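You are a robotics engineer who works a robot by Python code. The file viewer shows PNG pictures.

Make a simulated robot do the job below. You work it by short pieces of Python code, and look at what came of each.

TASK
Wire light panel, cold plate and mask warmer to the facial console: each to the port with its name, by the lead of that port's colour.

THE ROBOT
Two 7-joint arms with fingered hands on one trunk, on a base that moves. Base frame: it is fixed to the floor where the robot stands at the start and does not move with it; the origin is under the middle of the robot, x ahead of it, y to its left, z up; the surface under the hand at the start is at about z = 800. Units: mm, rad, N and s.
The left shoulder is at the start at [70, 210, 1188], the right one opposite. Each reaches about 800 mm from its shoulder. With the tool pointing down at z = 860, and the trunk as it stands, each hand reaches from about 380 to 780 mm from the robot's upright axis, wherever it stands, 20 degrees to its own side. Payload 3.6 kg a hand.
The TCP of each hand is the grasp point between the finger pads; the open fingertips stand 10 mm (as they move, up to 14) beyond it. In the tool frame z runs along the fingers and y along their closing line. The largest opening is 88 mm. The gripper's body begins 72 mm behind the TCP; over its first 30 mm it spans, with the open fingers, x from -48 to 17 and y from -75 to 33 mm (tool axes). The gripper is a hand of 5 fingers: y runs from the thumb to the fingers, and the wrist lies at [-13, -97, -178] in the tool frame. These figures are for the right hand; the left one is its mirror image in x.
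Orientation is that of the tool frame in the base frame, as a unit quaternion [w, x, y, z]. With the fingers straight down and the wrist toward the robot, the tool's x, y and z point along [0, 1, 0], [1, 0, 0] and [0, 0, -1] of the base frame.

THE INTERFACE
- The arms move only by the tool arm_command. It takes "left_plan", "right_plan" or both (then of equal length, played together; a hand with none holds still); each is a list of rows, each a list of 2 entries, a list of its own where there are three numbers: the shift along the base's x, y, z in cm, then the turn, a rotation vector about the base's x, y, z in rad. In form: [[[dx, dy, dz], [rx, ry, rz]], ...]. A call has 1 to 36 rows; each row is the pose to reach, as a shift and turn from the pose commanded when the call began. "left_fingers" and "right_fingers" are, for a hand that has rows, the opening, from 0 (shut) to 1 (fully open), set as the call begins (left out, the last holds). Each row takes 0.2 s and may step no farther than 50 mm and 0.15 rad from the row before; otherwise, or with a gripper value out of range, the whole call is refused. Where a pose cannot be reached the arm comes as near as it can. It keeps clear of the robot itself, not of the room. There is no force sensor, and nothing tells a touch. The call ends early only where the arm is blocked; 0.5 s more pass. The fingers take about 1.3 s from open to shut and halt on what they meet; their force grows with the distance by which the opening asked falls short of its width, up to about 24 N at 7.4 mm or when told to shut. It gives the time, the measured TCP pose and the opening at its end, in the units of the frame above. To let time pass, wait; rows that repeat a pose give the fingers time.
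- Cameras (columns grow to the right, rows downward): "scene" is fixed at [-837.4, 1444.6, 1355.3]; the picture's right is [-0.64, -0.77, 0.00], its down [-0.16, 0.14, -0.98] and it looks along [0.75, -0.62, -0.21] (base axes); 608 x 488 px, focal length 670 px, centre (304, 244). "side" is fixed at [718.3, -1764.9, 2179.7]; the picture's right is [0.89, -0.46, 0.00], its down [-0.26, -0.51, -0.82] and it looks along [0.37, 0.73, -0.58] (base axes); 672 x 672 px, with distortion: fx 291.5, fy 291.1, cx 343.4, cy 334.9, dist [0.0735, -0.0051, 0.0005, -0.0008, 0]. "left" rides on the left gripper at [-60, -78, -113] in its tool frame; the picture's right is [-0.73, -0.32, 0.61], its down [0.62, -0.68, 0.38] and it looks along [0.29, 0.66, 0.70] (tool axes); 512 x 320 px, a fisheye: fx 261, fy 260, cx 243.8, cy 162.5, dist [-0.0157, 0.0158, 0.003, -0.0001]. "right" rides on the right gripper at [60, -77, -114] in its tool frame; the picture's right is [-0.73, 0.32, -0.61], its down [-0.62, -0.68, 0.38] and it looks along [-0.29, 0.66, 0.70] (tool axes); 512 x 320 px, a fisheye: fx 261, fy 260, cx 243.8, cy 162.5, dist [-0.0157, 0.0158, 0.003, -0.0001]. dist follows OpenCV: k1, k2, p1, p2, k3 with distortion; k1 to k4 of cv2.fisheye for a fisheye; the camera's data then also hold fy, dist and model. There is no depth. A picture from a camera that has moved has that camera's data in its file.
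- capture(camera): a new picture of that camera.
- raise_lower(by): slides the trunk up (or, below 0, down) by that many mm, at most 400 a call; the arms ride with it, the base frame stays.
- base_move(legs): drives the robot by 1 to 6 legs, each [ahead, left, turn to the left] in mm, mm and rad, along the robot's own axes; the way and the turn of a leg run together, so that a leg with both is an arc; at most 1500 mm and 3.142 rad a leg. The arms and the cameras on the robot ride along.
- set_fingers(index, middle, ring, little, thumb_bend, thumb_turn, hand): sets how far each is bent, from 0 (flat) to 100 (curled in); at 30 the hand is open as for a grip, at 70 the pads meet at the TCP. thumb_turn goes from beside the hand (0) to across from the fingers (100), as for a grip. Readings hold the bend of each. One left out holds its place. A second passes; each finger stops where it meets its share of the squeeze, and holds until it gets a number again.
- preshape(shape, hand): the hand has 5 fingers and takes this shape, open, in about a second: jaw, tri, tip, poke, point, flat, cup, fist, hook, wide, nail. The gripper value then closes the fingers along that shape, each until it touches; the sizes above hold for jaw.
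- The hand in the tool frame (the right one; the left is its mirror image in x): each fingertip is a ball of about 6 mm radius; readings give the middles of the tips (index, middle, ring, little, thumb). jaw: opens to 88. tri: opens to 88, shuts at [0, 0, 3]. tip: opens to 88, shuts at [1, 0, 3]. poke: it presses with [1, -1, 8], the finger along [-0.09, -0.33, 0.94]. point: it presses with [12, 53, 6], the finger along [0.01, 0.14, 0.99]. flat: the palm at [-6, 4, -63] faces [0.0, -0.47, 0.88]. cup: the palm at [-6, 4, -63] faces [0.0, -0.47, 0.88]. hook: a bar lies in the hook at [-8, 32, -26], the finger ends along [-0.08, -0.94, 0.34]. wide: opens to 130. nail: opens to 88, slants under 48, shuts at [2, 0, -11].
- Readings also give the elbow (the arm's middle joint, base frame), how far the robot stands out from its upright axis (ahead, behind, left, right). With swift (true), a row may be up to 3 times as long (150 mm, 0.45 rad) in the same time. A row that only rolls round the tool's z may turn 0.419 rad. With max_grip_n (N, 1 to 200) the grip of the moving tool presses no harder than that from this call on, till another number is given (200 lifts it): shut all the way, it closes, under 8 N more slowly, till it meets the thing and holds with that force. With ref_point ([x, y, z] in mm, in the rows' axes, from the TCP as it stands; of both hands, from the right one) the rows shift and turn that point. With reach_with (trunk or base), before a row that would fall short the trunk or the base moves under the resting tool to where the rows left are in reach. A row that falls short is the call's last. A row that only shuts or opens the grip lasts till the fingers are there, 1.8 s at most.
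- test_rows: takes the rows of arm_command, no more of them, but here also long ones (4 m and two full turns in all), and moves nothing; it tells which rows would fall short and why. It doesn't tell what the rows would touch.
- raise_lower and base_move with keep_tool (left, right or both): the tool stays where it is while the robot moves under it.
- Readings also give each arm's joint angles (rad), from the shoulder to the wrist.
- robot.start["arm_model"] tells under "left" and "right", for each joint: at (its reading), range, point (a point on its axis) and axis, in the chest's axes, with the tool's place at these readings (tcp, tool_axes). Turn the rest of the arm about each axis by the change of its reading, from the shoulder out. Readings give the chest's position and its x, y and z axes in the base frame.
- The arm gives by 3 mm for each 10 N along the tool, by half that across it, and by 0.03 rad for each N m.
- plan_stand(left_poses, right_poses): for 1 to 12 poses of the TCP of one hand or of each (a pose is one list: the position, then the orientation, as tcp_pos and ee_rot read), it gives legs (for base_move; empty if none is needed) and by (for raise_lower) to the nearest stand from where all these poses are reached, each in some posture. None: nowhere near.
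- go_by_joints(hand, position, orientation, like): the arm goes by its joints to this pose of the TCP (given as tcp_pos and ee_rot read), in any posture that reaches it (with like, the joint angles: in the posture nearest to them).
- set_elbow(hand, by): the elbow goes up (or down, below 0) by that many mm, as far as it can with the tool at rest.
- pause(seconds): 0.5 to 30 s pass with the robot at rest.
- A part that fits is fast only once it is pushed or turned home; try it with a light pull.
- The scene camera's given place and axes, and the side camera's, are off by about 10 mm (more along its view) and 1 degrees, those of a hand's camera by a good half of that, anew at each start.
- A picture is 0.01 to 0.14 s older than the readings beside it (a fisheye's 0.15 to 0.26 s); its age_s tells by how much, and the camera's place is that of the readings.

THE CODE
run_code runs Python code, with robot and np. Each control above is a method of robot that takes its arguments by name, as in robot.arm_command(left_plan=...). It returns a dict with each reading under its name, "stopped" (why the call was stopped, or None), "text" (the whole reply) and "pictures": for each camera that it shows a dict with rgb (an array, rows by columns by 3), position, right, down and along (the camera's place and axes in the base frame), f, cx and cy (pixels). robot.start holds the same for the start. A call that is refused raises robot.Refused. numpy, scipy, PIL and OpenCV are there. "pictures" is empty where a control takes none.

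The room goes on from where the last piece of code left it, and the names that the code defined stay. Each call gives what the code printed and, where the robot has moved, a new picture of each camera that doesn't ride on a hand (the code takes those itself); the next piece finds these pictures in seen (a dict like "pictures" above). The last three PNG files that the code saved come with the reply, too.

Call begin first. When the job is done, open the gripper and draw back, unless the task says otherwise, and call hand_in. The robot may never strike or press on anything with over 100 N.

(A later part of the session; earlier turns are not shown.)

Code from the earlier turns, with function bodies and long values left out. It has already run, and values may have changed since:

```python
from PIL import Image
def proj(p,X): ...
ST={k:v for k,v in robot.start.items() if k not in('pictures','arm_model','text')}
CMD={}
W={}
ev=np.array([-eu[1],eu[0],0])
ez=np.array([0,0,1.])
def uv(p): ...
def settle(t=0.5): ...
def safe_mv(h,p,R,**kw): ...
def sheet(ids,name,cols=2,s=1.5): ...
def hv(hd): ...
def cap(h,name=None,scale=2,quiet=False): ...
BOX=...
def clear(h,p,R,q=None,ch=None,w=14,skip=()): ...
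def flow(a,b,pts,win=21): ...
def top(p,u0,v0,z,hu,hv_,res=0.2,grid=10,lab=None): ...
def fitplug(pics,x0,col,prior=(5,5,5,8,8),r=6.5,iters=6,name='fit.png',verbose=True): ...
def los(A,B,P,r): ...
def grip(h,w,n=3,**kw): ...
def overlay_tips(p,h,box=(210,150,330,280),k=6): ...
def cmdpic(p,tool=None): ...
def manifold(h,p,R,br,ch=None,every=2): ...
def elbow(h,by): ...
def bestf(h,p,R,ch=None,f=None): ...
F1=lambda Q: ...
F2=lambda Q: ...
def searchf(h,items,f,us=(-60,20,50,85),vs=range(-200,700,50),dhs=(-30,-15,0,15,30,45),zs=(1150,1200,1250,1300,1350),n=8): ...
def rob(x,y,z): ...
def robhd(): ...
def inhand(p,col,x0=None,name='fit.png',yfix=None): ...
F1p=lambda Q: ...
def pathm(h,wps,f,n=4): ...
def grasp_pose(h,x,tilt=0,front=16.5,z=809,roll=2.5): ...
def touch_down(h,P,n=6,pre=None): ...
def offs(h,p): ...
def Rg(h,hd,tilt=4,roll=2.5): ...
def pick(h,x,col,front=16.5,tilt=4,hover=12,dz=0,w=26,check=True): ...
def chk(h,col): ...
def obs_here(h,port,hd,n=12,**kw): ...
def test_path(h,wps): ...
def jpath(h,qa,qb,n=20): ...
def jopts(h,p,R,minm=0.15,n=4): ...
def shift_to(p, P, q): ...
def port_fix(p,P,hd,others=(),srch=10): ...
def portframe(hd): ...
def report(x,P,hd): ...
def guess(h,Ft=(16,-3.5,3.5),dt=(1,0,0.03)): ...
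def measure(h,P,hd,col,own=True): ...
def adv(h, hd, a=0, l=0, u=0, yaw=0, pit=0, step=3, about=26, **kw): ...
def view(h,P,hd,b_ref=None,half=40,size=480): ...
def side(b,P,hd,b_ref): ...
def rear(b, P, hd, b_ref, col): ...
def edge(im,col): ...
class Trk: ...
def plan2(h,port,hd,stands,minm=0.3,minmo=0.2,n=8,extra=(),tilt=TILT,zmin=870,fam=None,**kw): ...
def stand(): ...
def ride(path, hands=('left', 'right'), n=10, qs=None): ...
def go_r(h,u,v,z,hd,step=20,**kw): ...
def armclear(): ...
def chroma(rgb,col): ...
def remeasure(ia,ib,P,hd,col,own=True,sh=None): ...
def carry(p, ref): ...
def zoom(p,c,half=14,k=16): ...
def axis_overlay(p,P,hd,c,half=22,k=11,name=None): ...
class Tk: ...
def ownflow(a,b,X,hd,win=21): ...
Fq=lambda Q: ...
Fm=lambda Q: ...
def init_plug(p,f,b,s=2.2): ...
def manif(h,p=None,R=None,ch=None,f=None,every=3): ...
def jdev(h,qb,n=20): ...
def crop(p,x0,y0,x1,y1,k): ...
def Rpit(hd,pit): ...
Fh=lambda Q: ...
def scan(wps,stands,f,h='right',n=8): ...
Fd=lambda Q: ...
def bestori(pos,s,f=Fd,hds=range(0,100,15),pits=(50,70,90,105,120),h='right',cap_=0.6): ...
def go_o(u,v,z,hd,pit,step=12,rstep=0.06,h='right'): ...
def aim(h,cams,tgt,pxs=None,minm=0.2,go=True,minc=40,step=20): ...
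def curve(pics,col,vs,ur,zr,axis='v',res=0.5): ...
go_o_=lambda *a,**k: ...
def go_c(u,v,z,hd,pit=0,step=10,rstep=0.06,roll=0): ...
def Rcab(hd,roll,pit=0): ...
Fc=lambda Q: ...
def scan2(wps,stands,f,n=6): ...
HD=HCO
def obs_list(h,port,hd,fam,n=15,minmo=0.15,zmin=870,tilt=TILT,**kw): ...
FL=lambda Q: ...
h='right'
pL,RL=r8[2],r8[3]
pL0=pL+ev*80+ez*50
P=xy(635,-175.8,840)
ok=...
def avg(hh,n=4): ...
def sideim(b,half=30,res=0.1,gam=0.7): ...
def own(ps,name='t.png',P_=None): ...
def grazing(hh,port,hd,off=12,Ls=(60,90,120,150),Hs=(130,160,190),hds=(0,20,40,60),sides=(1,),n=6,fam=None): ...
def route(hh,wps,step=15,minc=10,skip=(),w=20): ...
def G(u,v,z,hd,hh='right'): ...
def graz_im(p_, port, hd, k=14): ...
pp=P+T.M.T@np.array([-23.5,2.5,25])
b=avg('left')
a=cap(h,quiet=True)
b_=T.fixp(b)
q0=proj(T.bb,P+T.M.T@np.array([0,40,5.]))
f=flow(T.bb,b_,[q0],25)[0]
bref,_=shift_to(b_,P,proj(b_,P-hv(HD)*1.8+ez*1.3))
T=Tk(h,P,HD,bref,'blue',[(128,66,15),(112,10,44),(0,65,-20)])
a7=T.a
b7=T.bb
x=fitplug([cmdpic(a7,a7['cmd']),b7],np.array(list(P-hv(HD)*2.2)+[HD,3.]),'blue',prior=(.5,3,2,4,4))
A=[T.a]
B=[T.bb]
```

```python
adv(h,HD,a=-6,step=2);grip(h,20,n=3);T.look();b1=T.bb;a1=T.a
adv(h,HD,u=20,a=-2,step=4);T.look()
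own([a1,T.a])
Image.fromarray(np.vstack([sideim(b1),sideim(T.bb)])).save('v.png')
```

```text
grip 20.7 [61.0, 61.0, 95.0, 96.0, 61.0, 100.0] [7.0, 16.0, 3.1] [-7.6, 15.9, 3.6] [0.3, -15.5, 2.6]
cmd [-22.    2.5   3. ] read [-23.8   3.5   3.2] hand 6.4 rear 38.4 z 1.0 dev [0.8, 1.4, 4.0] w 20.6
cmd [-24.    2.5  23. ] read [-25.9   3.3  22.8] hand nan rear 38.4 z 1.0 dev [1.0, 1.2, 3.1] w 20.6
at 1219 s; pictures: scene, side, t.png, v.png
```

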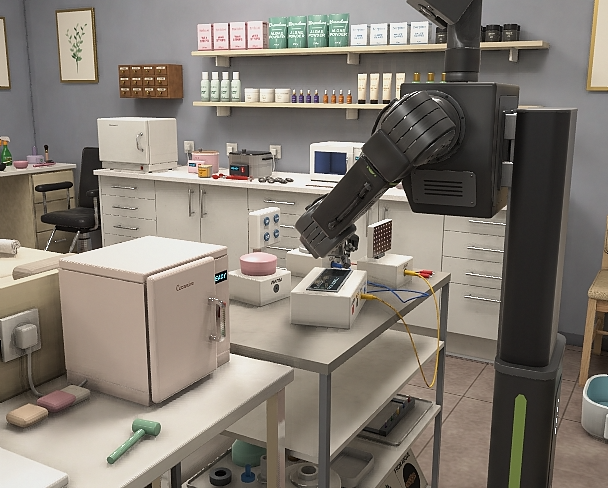

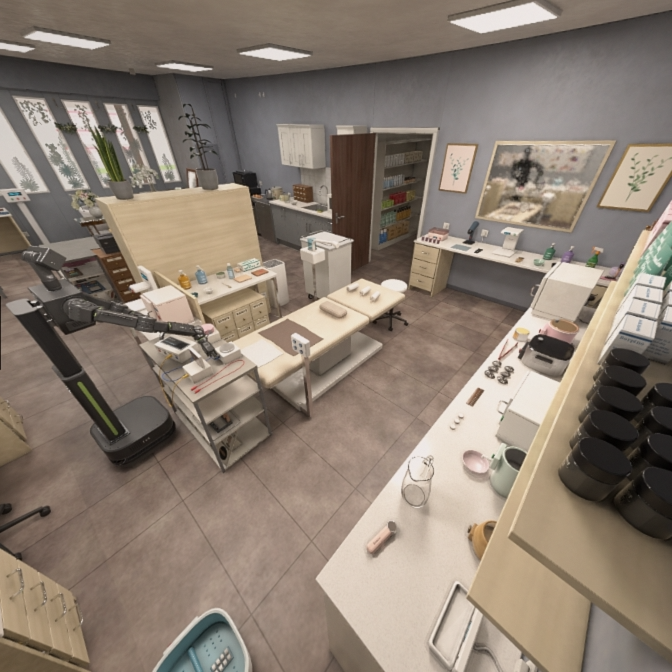

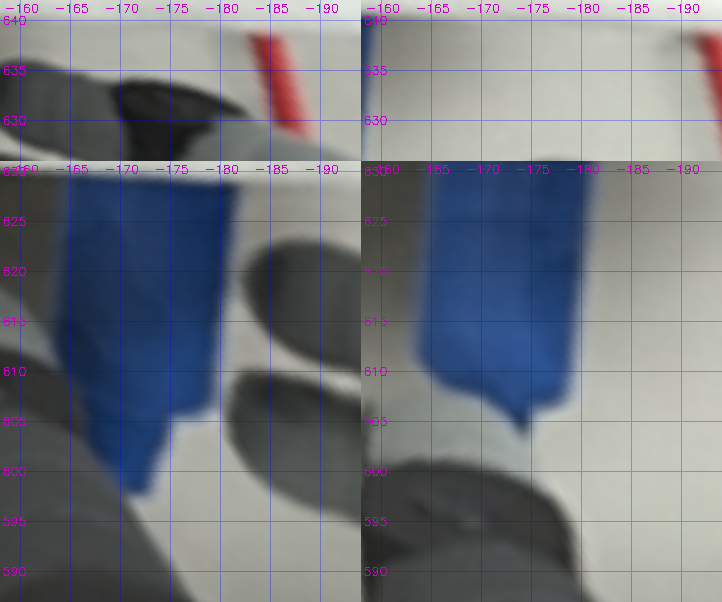

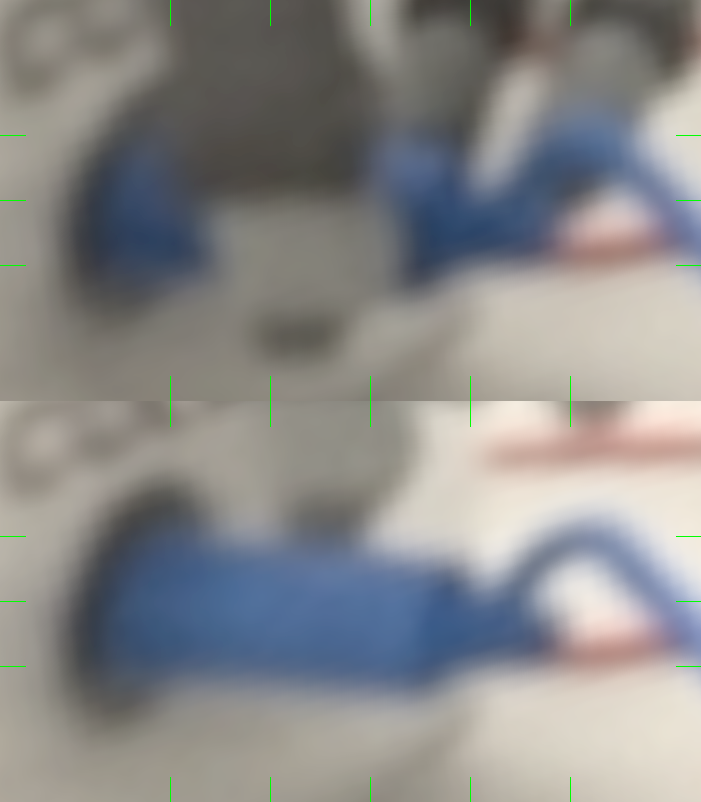

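```python
P=P+hv(HD)*3;W['coPort']=P
route(h,[G(605,-173,880,HD),G(594,-173,893,HD+10)]);settle();g3=avg(h)
route(h,[G(596,-215,885,HD+8)]);settle();g4=avg(h)
route(h,[G(598,-140,868,HD+10)]);settle();g5=avg(h)
Image.fromarray(np.vstack([graz_im(g_,P,HD) for g_ in (g3,g4,g5)])).save('t.png')
for g_ in (g3,g4,g5):print(portframe(HD)@(g_['position']-P))
```

```text
route (11.0, 'cold', 0, array([ 610., -172.,  867.])) other 70 every row is in reach
right uv [ 593.5 -172.4  893.1] cmd [ 594. -173.  893.] w 20.6 q [1.23, 1.07, -1.87, 1.18, 0.84, -1.08, 2.08]
route (23.0, 'cold', 0, array([ 596., -215.,  885.])) other 78 every row is in reach
right uv [ 596.8 -214.7  885.5] cmd [ 596. -215.  885.] w 20.6 q [1.18, 1.03, -1.84, 0.97, 0.91, -0.98, 1.97]
route (21.0, 'cold', 0, array([ 597., -168.,  874.])) other 36 every row is in reach
right uv [ 596.8 -139.7  868.6] cmd [ 598. -140.  868.] w 20.6 q [1.21, 1.0, -1.91, 1.19, 0.82, -1.1, 2.19]
[ -7.1  93.5 159.5]
[  0.3  50.5 151.7]
[ -6.4 127.6 134.7]
at 1226 s; pictures: scene, side, t.png
```

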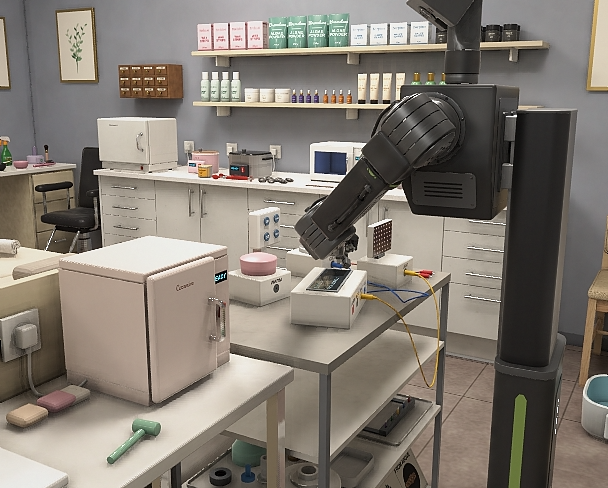

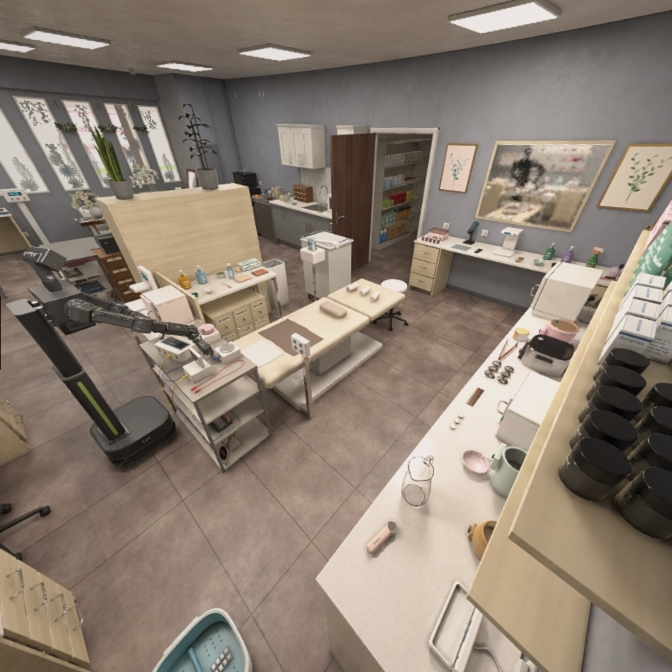

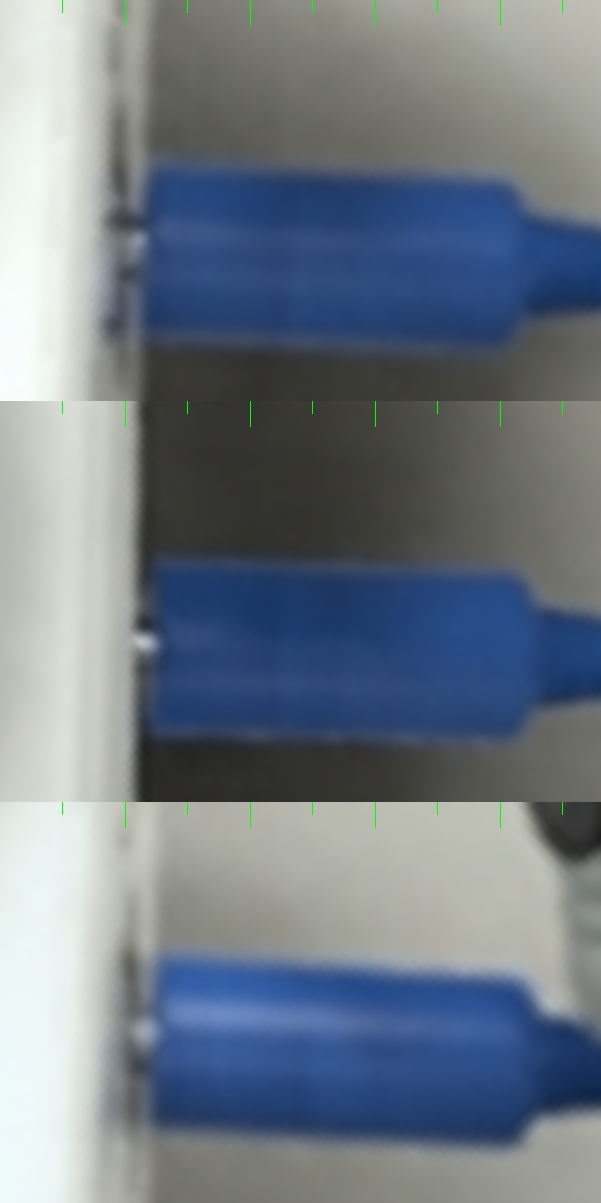

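```python
bref,_=shift_to(bref,P,proj(bref,P))
M=portframe(HD)
route(h,[G(605,-172,875,HD),(P+M.T@np.array([-21.5,2.7,22]),Rg(h,HD,6))],minc=3,step=6)
T=Tk(h,P,HD,bref,'blue',[(128,66,15),(112,10,44),(0,65,-20)])
adv(h,HD,u=-22.3,step=3);T.look();a7=T.a;b7=T.bb
def own(ps,name='t.png'):
    rows=[];c=uv(P)
    for p_ in ps:
        q_=cmdpic(p_,p_['cmd'])
        rows.append(np.vstack([top(q_,c[0]+1,c[1]+2,872,8,18,res=0.1,grid=5),top(q_,c[0]-24,c[1]+2,840,22,18,res=0.1,grid=5)]))
    Image.fromarray(np.hstack(rows)).save(name)
own([a7]);Image.fromarray(sideim(b7)).save('v.png');print(uv(CMD[h][0]),uv(P))
```

```text
route (4.0, 'cold', 0, array([ 617., -172.,  862.])) other 40 every row is in reach
right uv [ 614.1 -170.8  862.2] cmd [ 616.7 -172.2  862. ] w 20.6 q [1.16, 0.88, -1.85, 0.89, 0.94, -1.08, 2.14]
cmd [-21.5   2.7  -0.3] read [-22.2   4.4  -1.5] hand 0.0 rear 41.6 z 1.0 dev [0.0, 0.0, 0.0] w 20.6
[ 616.7 -172.2  839.7] [ 638.  -175.9  840. ]
at 1231 s; pictures: scene, side, t.png, v.png
```

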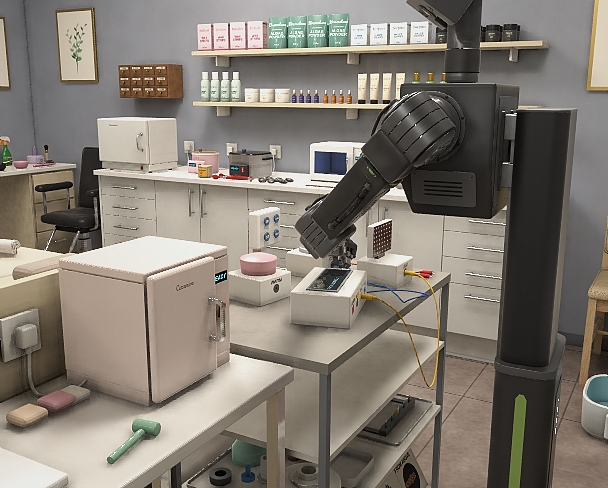

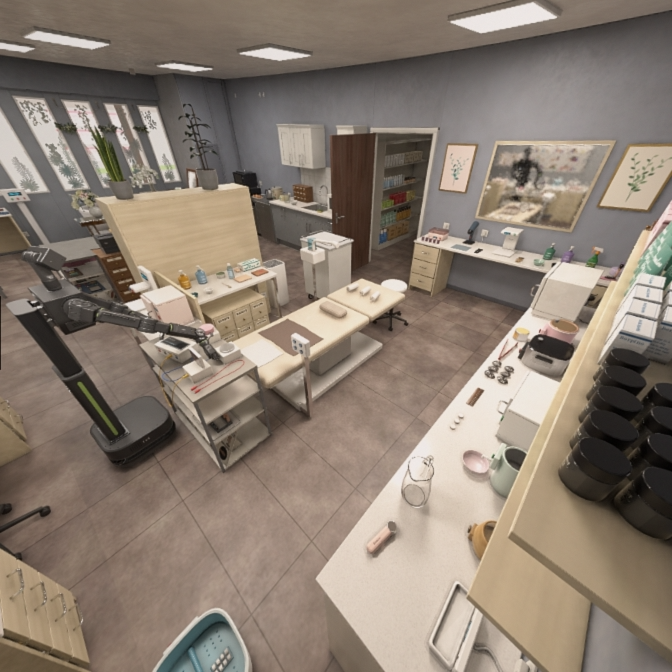

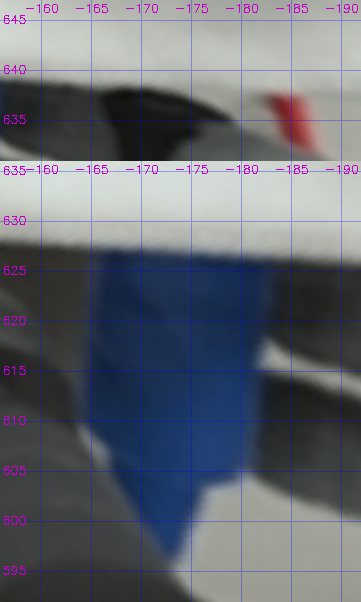

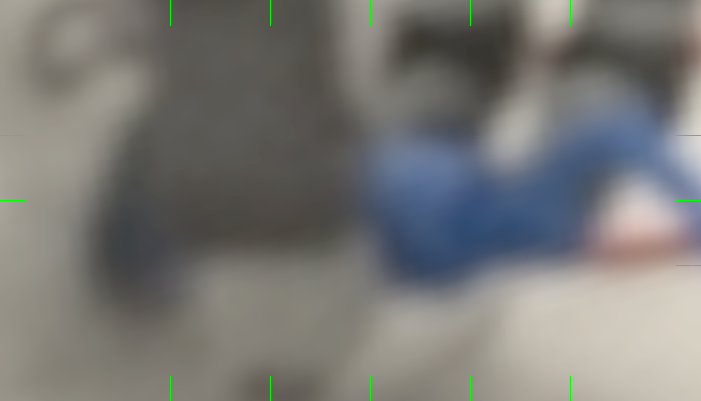

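```python
T.step(l=-1.5,u=1.2);a7=T.a;b7=T.bb
grip(h,0,n=6,max_grip_n=14);T.look();A=[T.a];B=[T.bb]
own([a7,T.a]);Image.fromarray(np.vstack([sideim(b7),sideim(T.bb)])).save('v.png')
```

```text
cmd [-21.5   1.2   0.9] read [-21.1   2.9  -0.2] hand -0.3 rear 41.6 z 0.8 dev [0.2, -0.2, -0.2] w 20.6
grip 9.3 [66.0, 66.0, 100.0, 100.0, 66.0, 100.0] [7.6, 10.2, 2.9] [-8.2, 9.9, 2.7] [0.8, -11.3, 1.9]
cmd [-21.5   1.2   0.9] read [-23.1   3.1   1. ] hand -1.6 rear 41.6 z 1.0 dev [0.0, -0.2, -0.7] w 9.3
at 1235 s; pictures: scene, side, t.png, v.png
```

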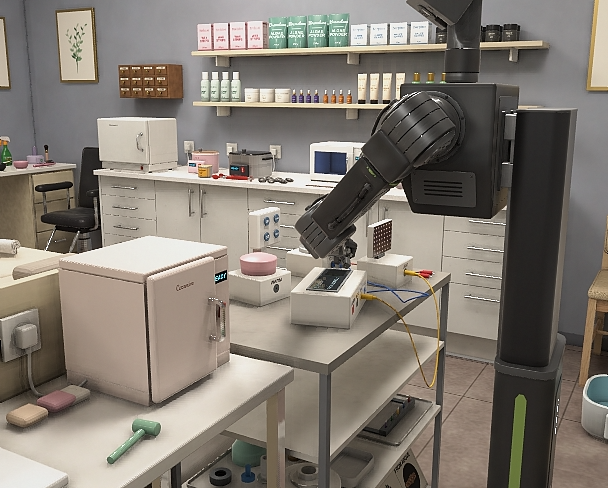

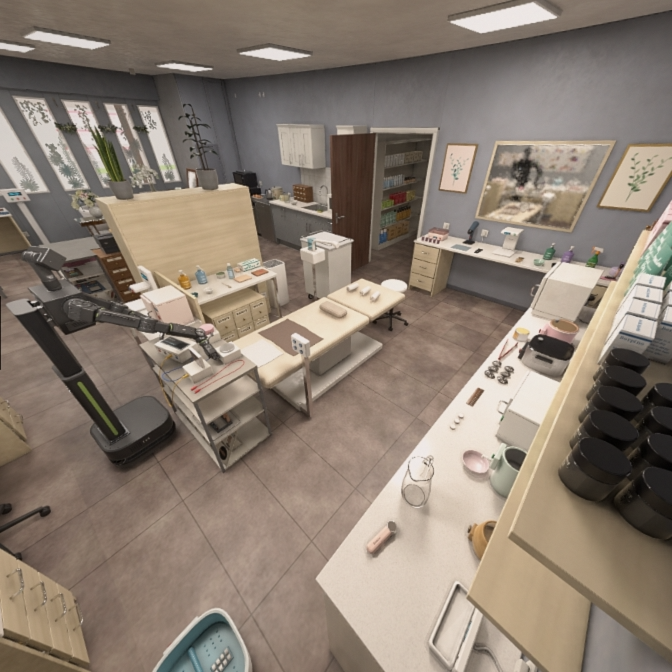

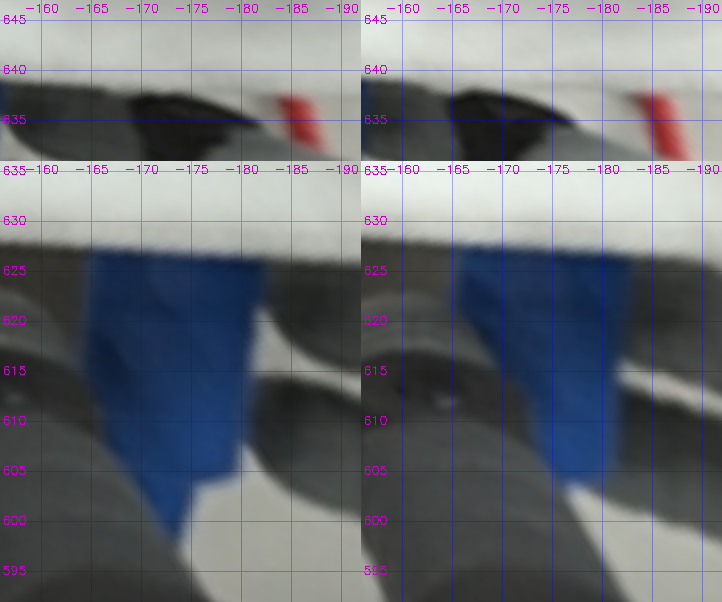

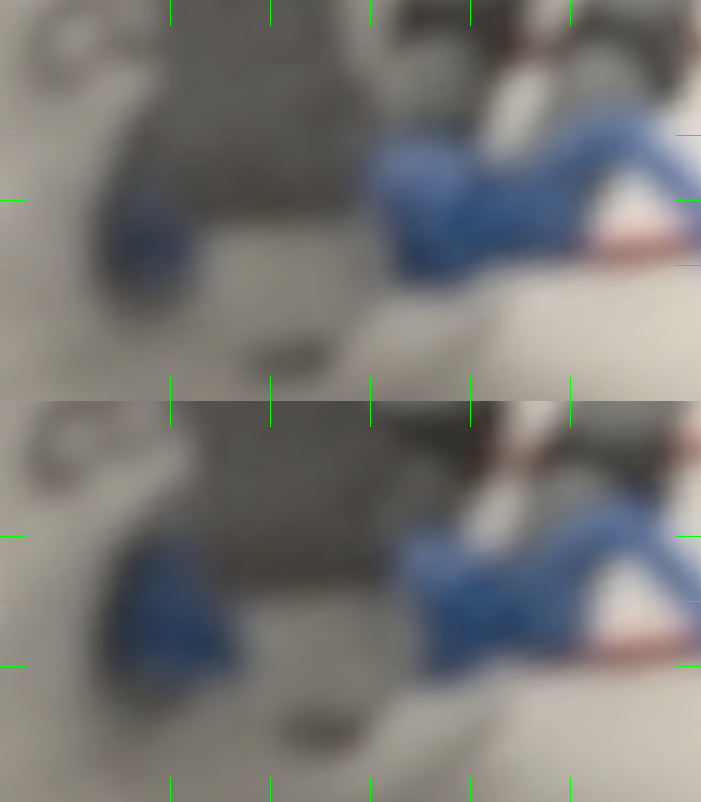

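```python
grip(h,0,n=2,max_grip_n=19)
for i in range(7):
    T.step(a=1.3,u=1.0 if i==0 else 0);A.append(T.a);B.append(T.bb);print('    ',ST['right_fingertips'][0],ST['right_fingertips'][1],ST['right_fingertips'][4])
    if np.median(T.dv)>1.3 or T.dv[2]>3 or ST['right_width']<6.5:break
own(A[::-2][::-1][-4:])
Image.fromarray(np.vstack([sideim(b_) for b_ in B[::-2][::-1][-3:]])).save('v.png')
```

```text
grip 8.3 [67.0, 67.0, 100.0, 100.0, 66.0, 100.0] [7.6, 10.2, 2.9] [-6.1, 10.3, 3.5] [0.8, -11.3, 1.9]
cmd [-20.2   1.2   1.9] read [-20.9   1.    1.3] hand -2.3 rear 33.5 z 1.6 dev [-0.1, 0.2, -0.2] w 8.7
     [6.1, 10.3, 3.3] [-6.1, 10.3, 3.5] [-0.6, -10.9, 2.0]
cmd [-18.9   1.2   1.9] read [-19.5   1.7   2. ] hand -1.3 rear 38.4 z 1.1 dev [-0.2, 0.0, -0.0] w 9.2
     [6.1, 10.3, 3.3] [-9.6, 10.7, 3.2] [-2.2, -10.5, 2.4]
cmd [-17.6   1.2   1.9] read [-19.3   1.6   1.8] hand -1.1 rear 39.8 z 2.8 dev [-0.3, -0.0, -0.1] w 8.6
     [6.1, 10.3, 3.3] [-7.4, 9.4, 3.0] [-2.6, -11.0, 1.4]
cmd [-16.3   1.2   1.9] read [-19.    1.5   2.1] hand -0.4 rear 39.8 z 2.3 dev [-0.4, 0.4, -0.0] w 8.6
     [6.1, 10.3, 3.3] [-7.4, 9.4, 3.0] [-2.6, -11.0, 1.4]
cmd [-15.    1.2   1.9] read [-20.4   1.3   0.6] hand -0.3 rear 36.9 z 1.0 dev [-0.2, 0.2, 0.5] w 8.6
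     [6.1, 10.3, 3.3] [-7.4, 9.4, 3.0] [-1.6, -9.7, 1.3]
cmd [-13.7   1.2   1.9] read [-18.5   2.7   1.6] hand 0.8 rear 36.6 z 2.1 dev [-0.4, 0.4, -0.3] w 8.6
     [6.1, 10.3, 3.3] [-7.4, 9.4, 3.0] [-1.5, -10.8, 1.4]
cmd [-12.4   1.2   1.9] read [-18.1   2.6   1.6] hand 0.9 rear 33.9 z 0.5 dev [-0.8, 0.2, -0.3] w 8.6
     [6.1, 10.3, 3.3] [-7.4, 9.4, 3.0] [-1.5, -10.8, 1.4]
at 1243 s; pictures: scene, side, t.png, v.png
```

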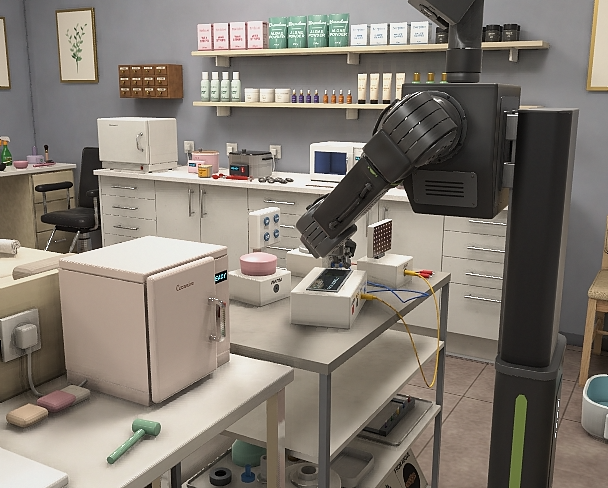

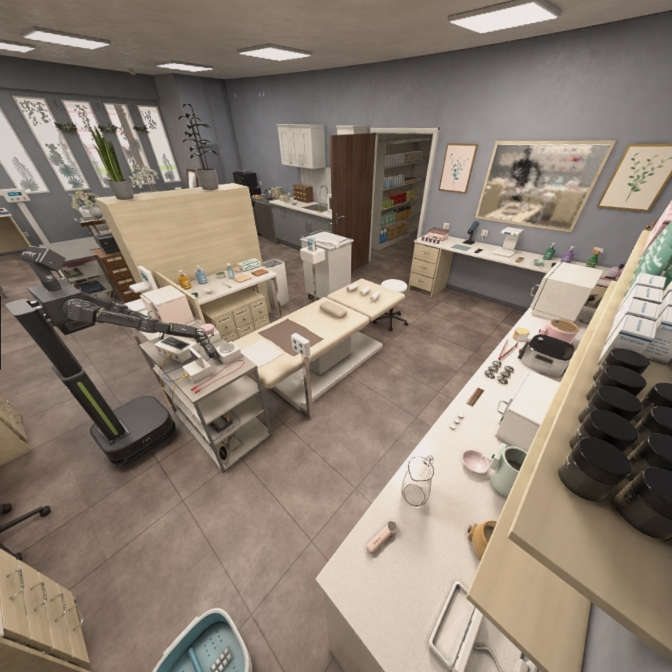

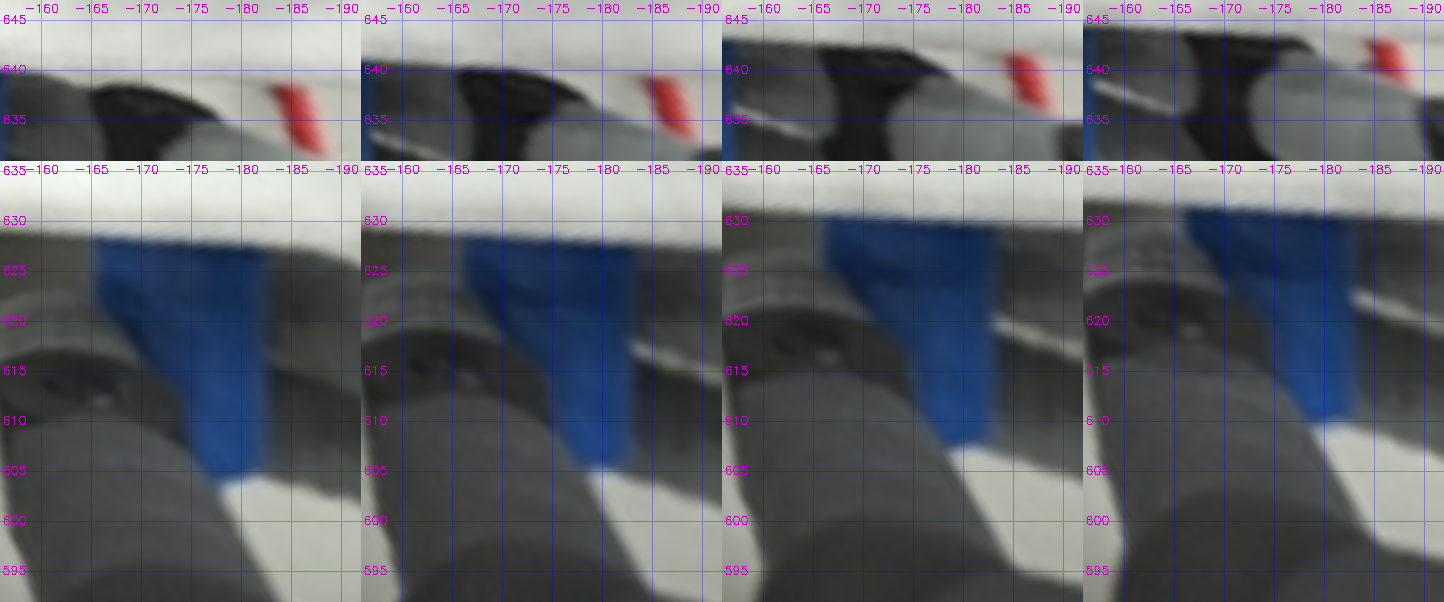

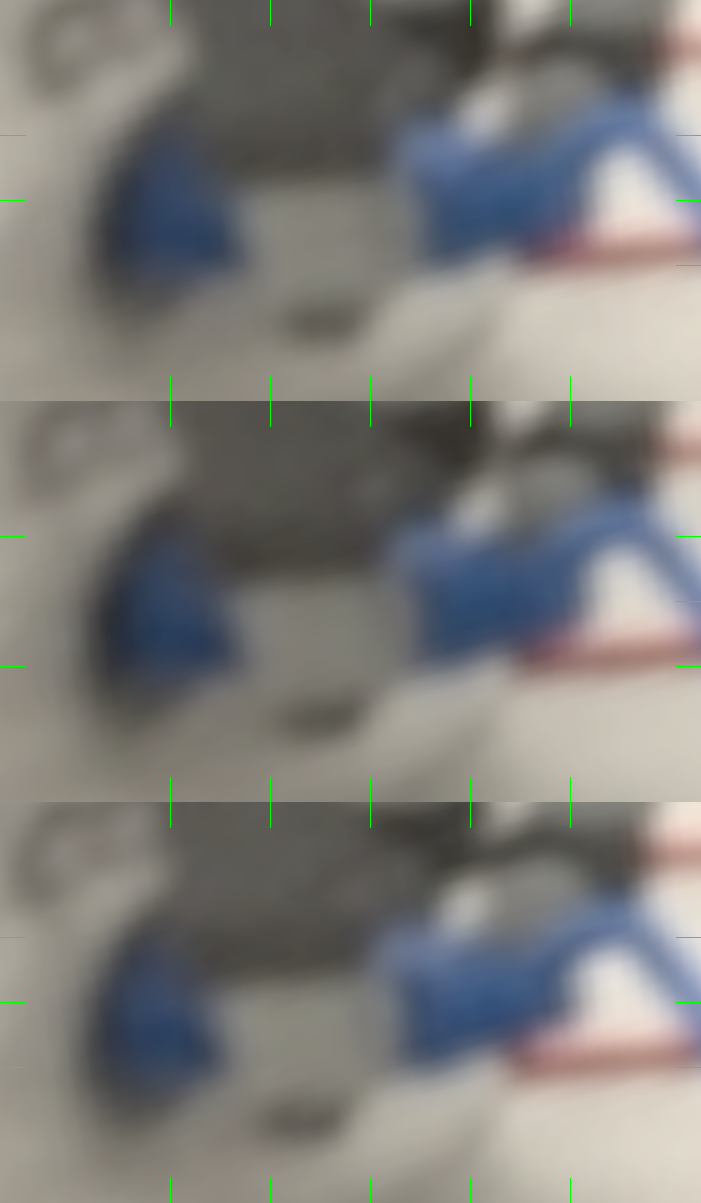

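```python
A=A[-1:];B=B[-1:]
for i in range(3):
    T.step(a=1.3,u=-0.5 if i==0 else 0);A.append(T.a);B.append(T.bb);print('    ',ST['right_fingertips'][0],ST['right_fingertips'][1],ST['right_fingertips'][4])
    if np.median(T.dv)>1.3 or T.dv[2]>2.5 or ST['right_width']<6.5:break
def own(ps,name='t.png',du=0):
    rows=[];c=uv(P)
    for p_ in ps:
        q_=cmdpic(p_,p_['cmd'])
        rows.append(np.vstack([top(q_,c[0]+3+du,c[1]+2,872,10,18,res=0.1,grid=5),top(q_,c[0]-22+du,c[1]+2,840,22,18,res=0.1,grid=5)]))
    Image.fromarray(np.hstack(rows)).save(name)
own(A[-4:],du=3)
Image.fromarray(np.vstack([sideim(b_) for b_ in B[-3:]])).save('v.png')
```

```text
cmd [-11.1   1.2   1.4] read [-18.1   2.4   0.5] hand 1.5 rear 36.6 z 1.9 dev [-0.4, 0.5, 0.4] w 8.3
     [6.8, 10.0, 2.0] [-7.4, 9.4, 3.0] [-1.5, -10.8, 1.4]
cmd [-9.8  1.2  1.4] read [-16.3   1.9   1. ] hand 2.4 rear 33.6 z 1.6 dev [-0.5, 0.9, 0.8] w 8.6
     [6.6, 9.7, 3.2] [-7.4, 9.4, 3.0] [-1.5, -10.8, 1.4]
cmd [-8.5  1.2  1.4] read [-15.2   2.2   1.8] hand 4.3 rear 30.6 z 0.2 dev [-0.3, 1.9, 2.0] w 8.6
     [7.2, 10.3, 3.1] [-7.4, 9.4, 3.0] [-1.0, -10.6, 2.2]
at 1246 s; pictures: scene, side, t.png, v.png
```

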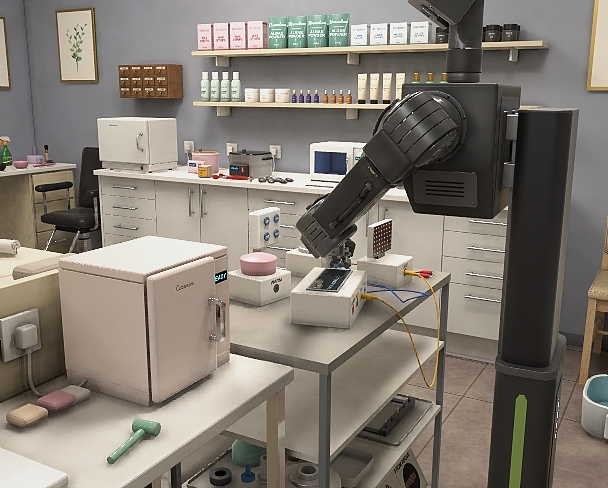

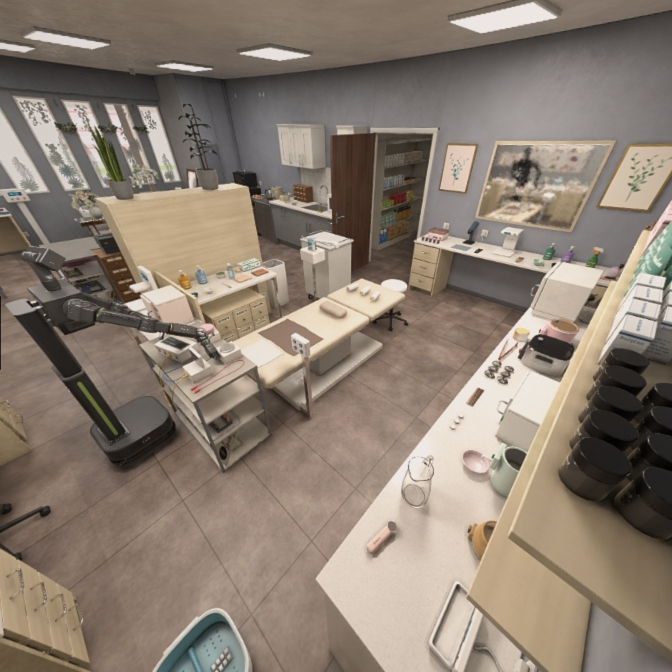

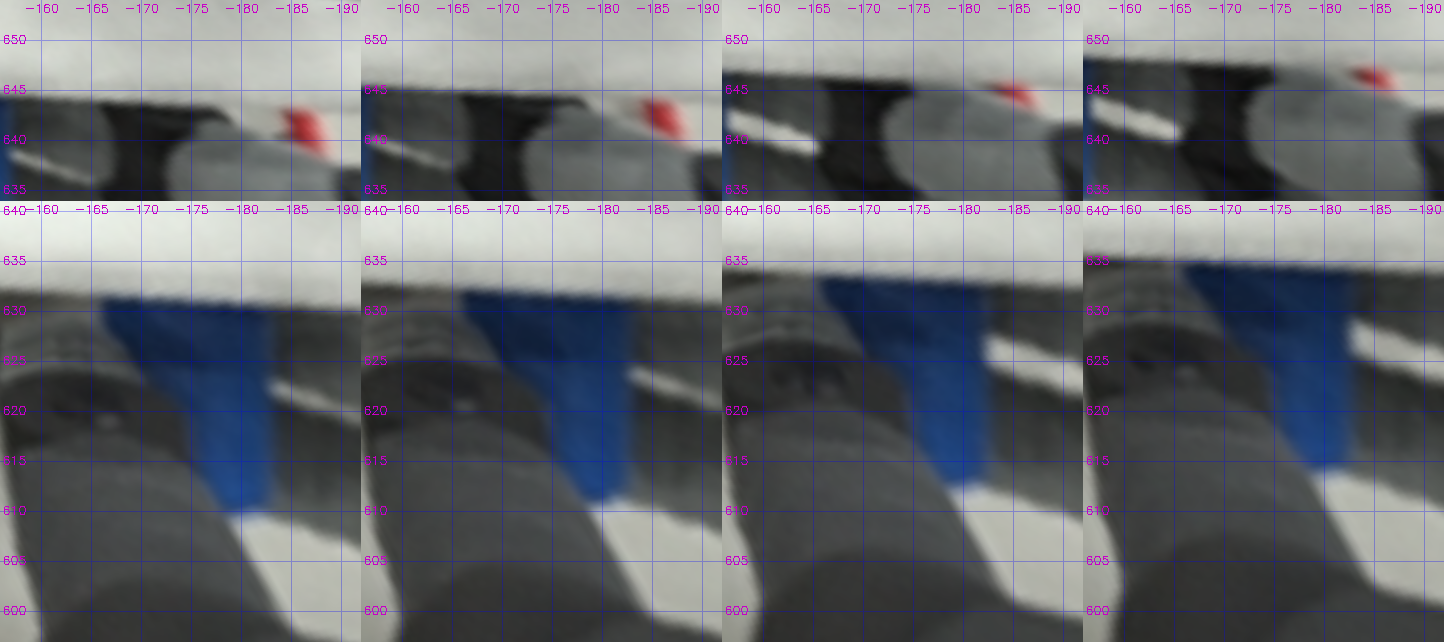

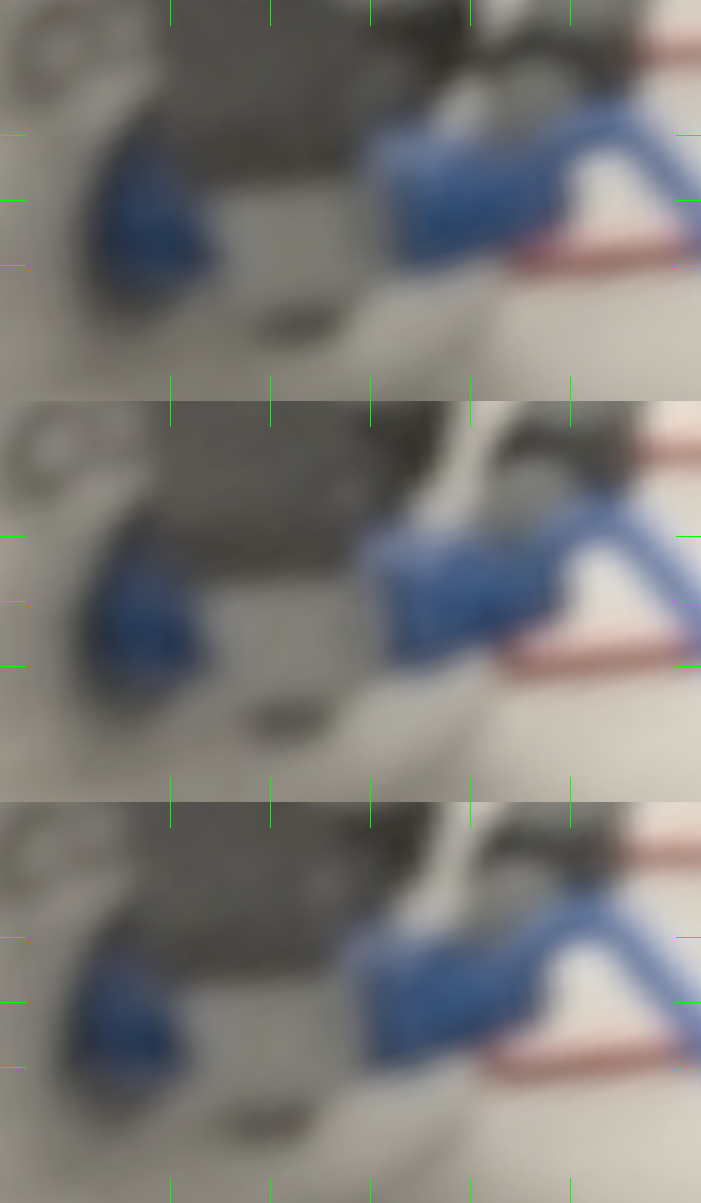

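```python
adv(h,HD,a=-7.5,step=2);T.look();b1=T.bb
grip(h,20,n=3);adv(h,HD,a=-5,step=2.5);adv(h,HD,a=-3,u=24,step=4);T.look()
Image.fromarray(np.vstack([sideim(b1),sideim(T.bb)])).save('v.png')
P=P+hv(HD)*2;W['coPort']=P
route(h,[G(605,-173,880,HD),G(594,-173,893,HD+10)],minc=5);settle();g3=avg(h)
route(h,[G(597,-145,870,HD+10)]);settle();g5=avg(h)
Image.fromarray(np.vstack([graz_im(g_,P,HD) for g_ in (g3,g5)])).save('t.png')
for g_ in (g3,g5):print(portframe(HD)@(g_['position']-P))
```

```text
cmd [-16.    1.2   1.4] read [-17.3   1.2   2.3] hand 2.8 rear 27.4 z 1.4 dev [-0.7, 0.9, 0.7] w 8.3
grip 21.1 [62.0, 61.0, 95.0, 97.0, 61.0, 100.0] [7.3, 15.1, 3.2] [-6.8, 16.1, 3.2] [1.0, -16.9, 3.0]
cmd [-24.    1.2  25.4] read [-24.5   1.9  23.8] hand nan rear 27.4 z 1.4 dev [0.3, 1.3, 1.6] w 21.2
route (8.0, 'cold', 0, array([ 613., -174.,  867.])) other 72 every row is in reach
right uv [ 593.5 -170.5  892.1] cmd [ 594. -173.  893.] w 21.2 q [1.22, 1.07, -1.87, 1.19, 0.83, -1.09, 2.09]
route (23.0, 'cold', 0, array([ 597., -145.,  870.])) other 42 every row is in reach
right uv [ 595.3 -143.5  867.1] cmd [ 597. -145.  870.] w 21.2 q [1.21, 1.0, -1.92, 1.19, 0.83, -1.09, 2.18]
[ -9.8  93.  158.5]
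[ -8.5 122.2 134.5]
at 1256 s; pictures: scene, side, v.png, t.png
```

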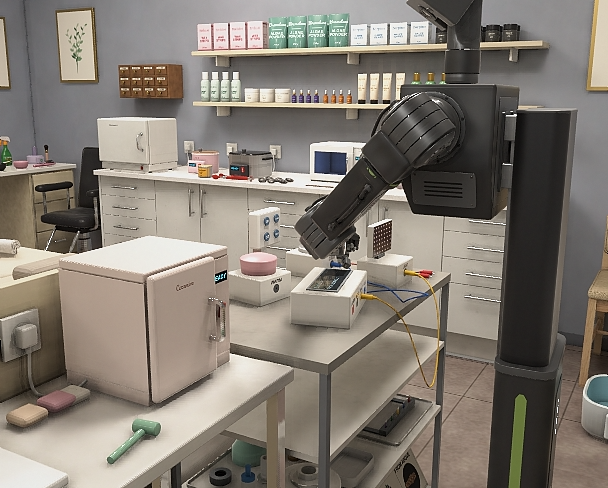

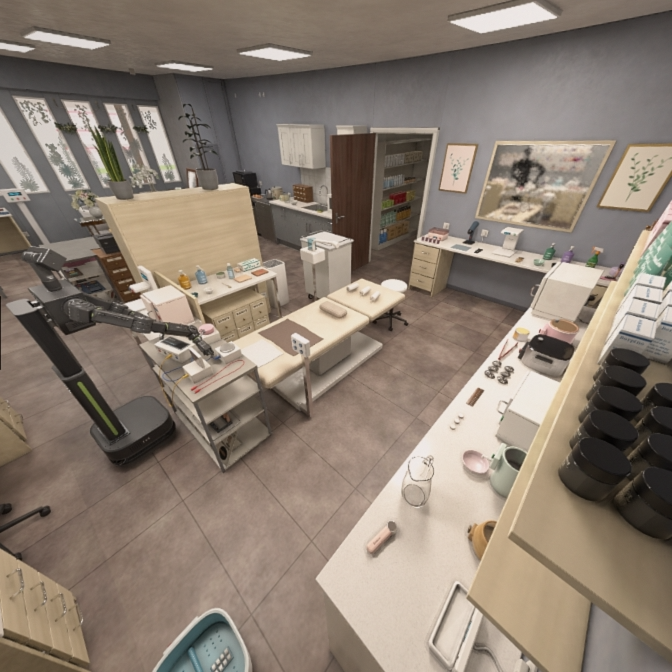

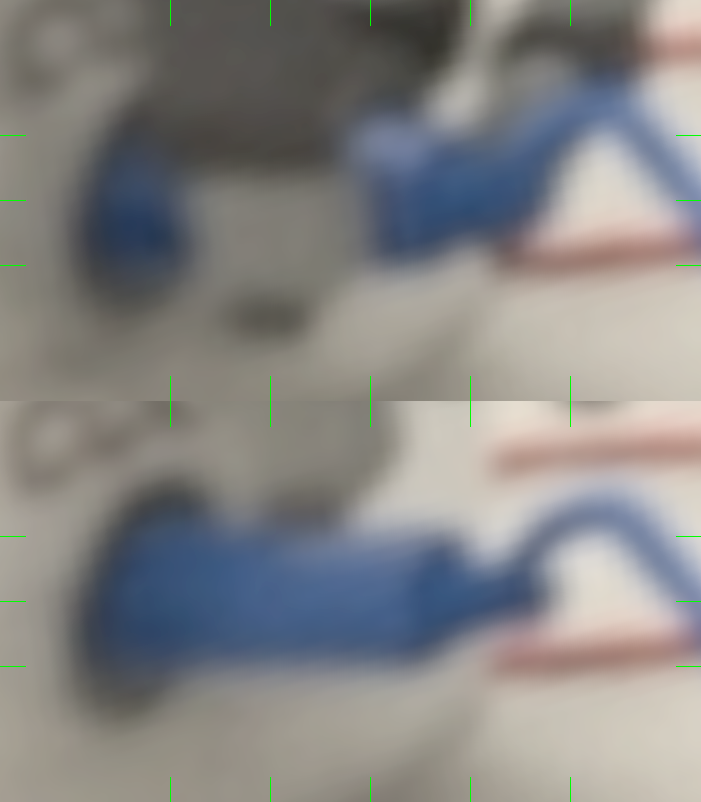

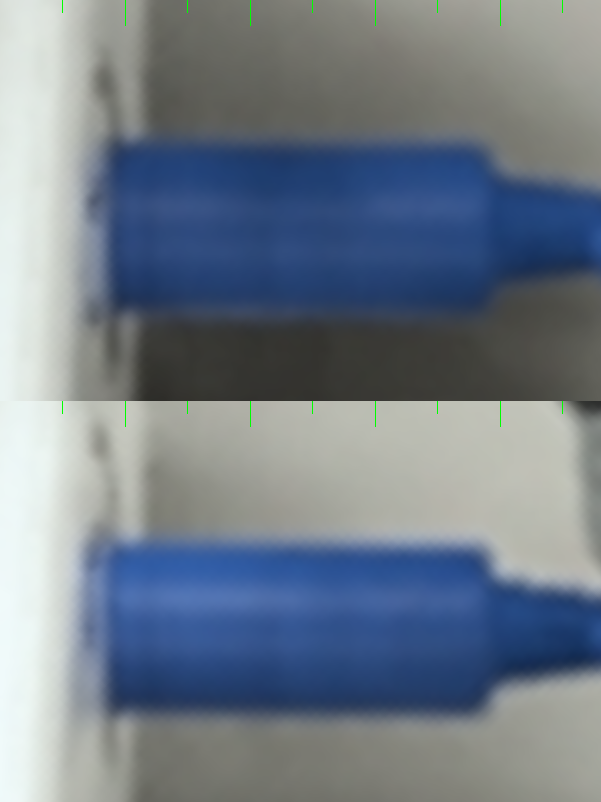

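```python
BOX['cold'][0]=704.5;BOX['plate'][0]=704.5
safe_mv('left',pL0+ev*120+ez*40,RL,step=25)
route(h,[G(598,-80,890,HD+10),G(560,-60,930,40)]);settle();s1=cap(h)
route(h,[G(520,-55,960,20)]);settle();s2=cap(h)
route(h,[G(430,-60,960,30)]);settle();s3=cap(h)
sheet([s1['id'],s2['id'],s3['id']],'s.png',2,1.5)
```

```text
left uv [ 524.   309.6 1092.9] cmd [ 525.7  307.5 1093.6] w 13.0 q [0.85, 0.64, -1.41, 1.92, 0.97, 0.22, -0.82]
route (27.0, 'cold', 0, array([ 597., -137.,  872.])) other 216 every row is in reach
right uv [555.7 -58.8 930.1] cmd [560. -60. 930.] w 21.2 q [1.37, 1.19, -1.95, 1.76, 0.68, -1.33, 2.25]
pic 589 right [ 525.2  247.9 1037.9]
route (31.0, 'panel', 23, array([555., -59., 934.])) other 200 every row is in reach
!! None err 5.1 {}
right uv [517.5 -50.8 961.5] cmd [520. -55. 960.] w 21.2 q [1.85, 1.08, -2.49, 1.86, 1.0, -1.42, 2.64]
pic 590 right [ 521.1  239.7 1068.1]
route (30.0, 'panel', 4, array([475., -57., 960.])) other 203 right hand would fall short: row 1 (row 1: joint 3, 6 at its end (1 is at the shoulder); short by 67.0 mm and 0.122 rad; another posture of the arm reaches the last pose; with reach_with the robot looks for a place from which the rows are in reach)
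Traceback (most recent call last):
  File "code231", line 5, in <module>
    route(h,[G(430,-60,960,30)]);settle();s3=cap(h)
    ~~~~~^^^^^^^^^^^^^^^^^^^^^^^
  File "code220", line 11, in route
    if worst[0]<minc or w2<25 or not t.startswith('every'):raise RuntimeError('route refused')
                                                           ^^^^^^^^^^^^^^^^^^^^^^^^^^^^^^^^^^^
RuntimeError: route refused
at 1264 s; pictures: scene, side
```

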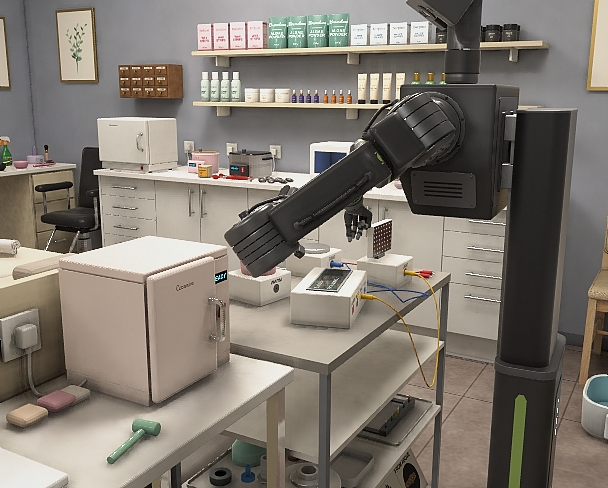

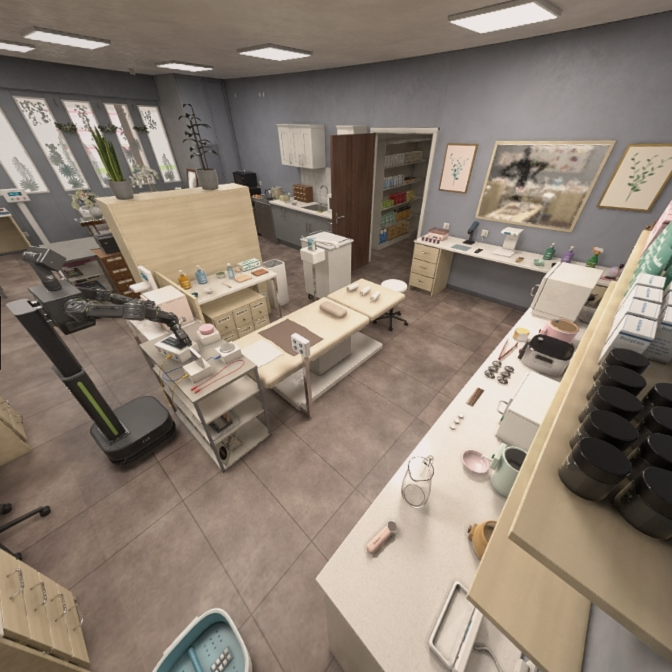

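```python
CMD.pop(h,None)
sheet([s1['id'],s2['id']],'s0.png',2,1.5)
for w_ in [(540,-50,960,60),(540,-40,980,110),(540,-30,1000,150),(520,-30,1000,180)]:
    print(w_,clear(h,*G(*w_),w=20),bestf(h,*G(*w_),None,Fm))
route(h,[G(540,-50,950,50),G(545,-40,970,100)],step=15);settle();s3=cap(h)
route(h,[G(550,-30,990,145)],step=15);settle();s4=cap(h)
sheet([s3['id'],s4['id']],'s.png',2,1.5)
```

```text
(540, -50, 960, 60) [(32.0, 'panel', 23), (84.0, 'console', 12), (101.0, 'light', 8)] (np.float64(0.25229776982305663), array([ 1.5,  1.4, -2.1,  1.9,  0.6, -1.2,  2. ]))
(540, -40, 980, 110) [(60.0, 'panel', 25), (101.0, 'console', 12), (129.0, 'light', 8)] (np.float64(0.6260381474012149), array([-0.3,  1.4, -0. ,  1.9,  1. , -0.6,  0.6]))
(540, -30, 1000, 150) [(79.0, 'panel', 16), (113.0, 'console', 0), (148.0, 'light', 12)] (np.float64(0.7071154030695608), array([ 0.7,  1.5, -1.1,  1.6,  2. , -0.7, -0.8]))
(520, -30, 1000, 180) [(72.0, 'panel', 16), (110.0, 'console', 0), (145.0, 'light', 12)] (np.float64(0.4061014700126422), array([ 1.7,  1.4, -2.2,  1.4,  2.4, -1. , -1.5]))
route (32.0, 'panel', 23, array([541., -49., 952.])) other 199 every row is in reach
right uv [546.8 -41.3 970.5] cmd [545. -40. 970.] w 21.2 q [1.67, 1.52, -2.19, 1.9, 0.7, -0.59, 1.2]
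pic 591 right [ 431.8  197.2 1078.6]
route (58.0, 'panel', 25, array([546., -39., 972.])) other 248 every row is in reach
!! None err 5.2 {}
right uv [552.6 -33.1 986.7] cmd [550. -30. 990.] w 21.2 q [1.64, 1.47, -2.09, 1.61, 2.15, -0.56, -0.78]
pic 592 right [ 434.7  132.  1094.6]
at 1273 s; pictures: scene, side, s0.png, s.png
```

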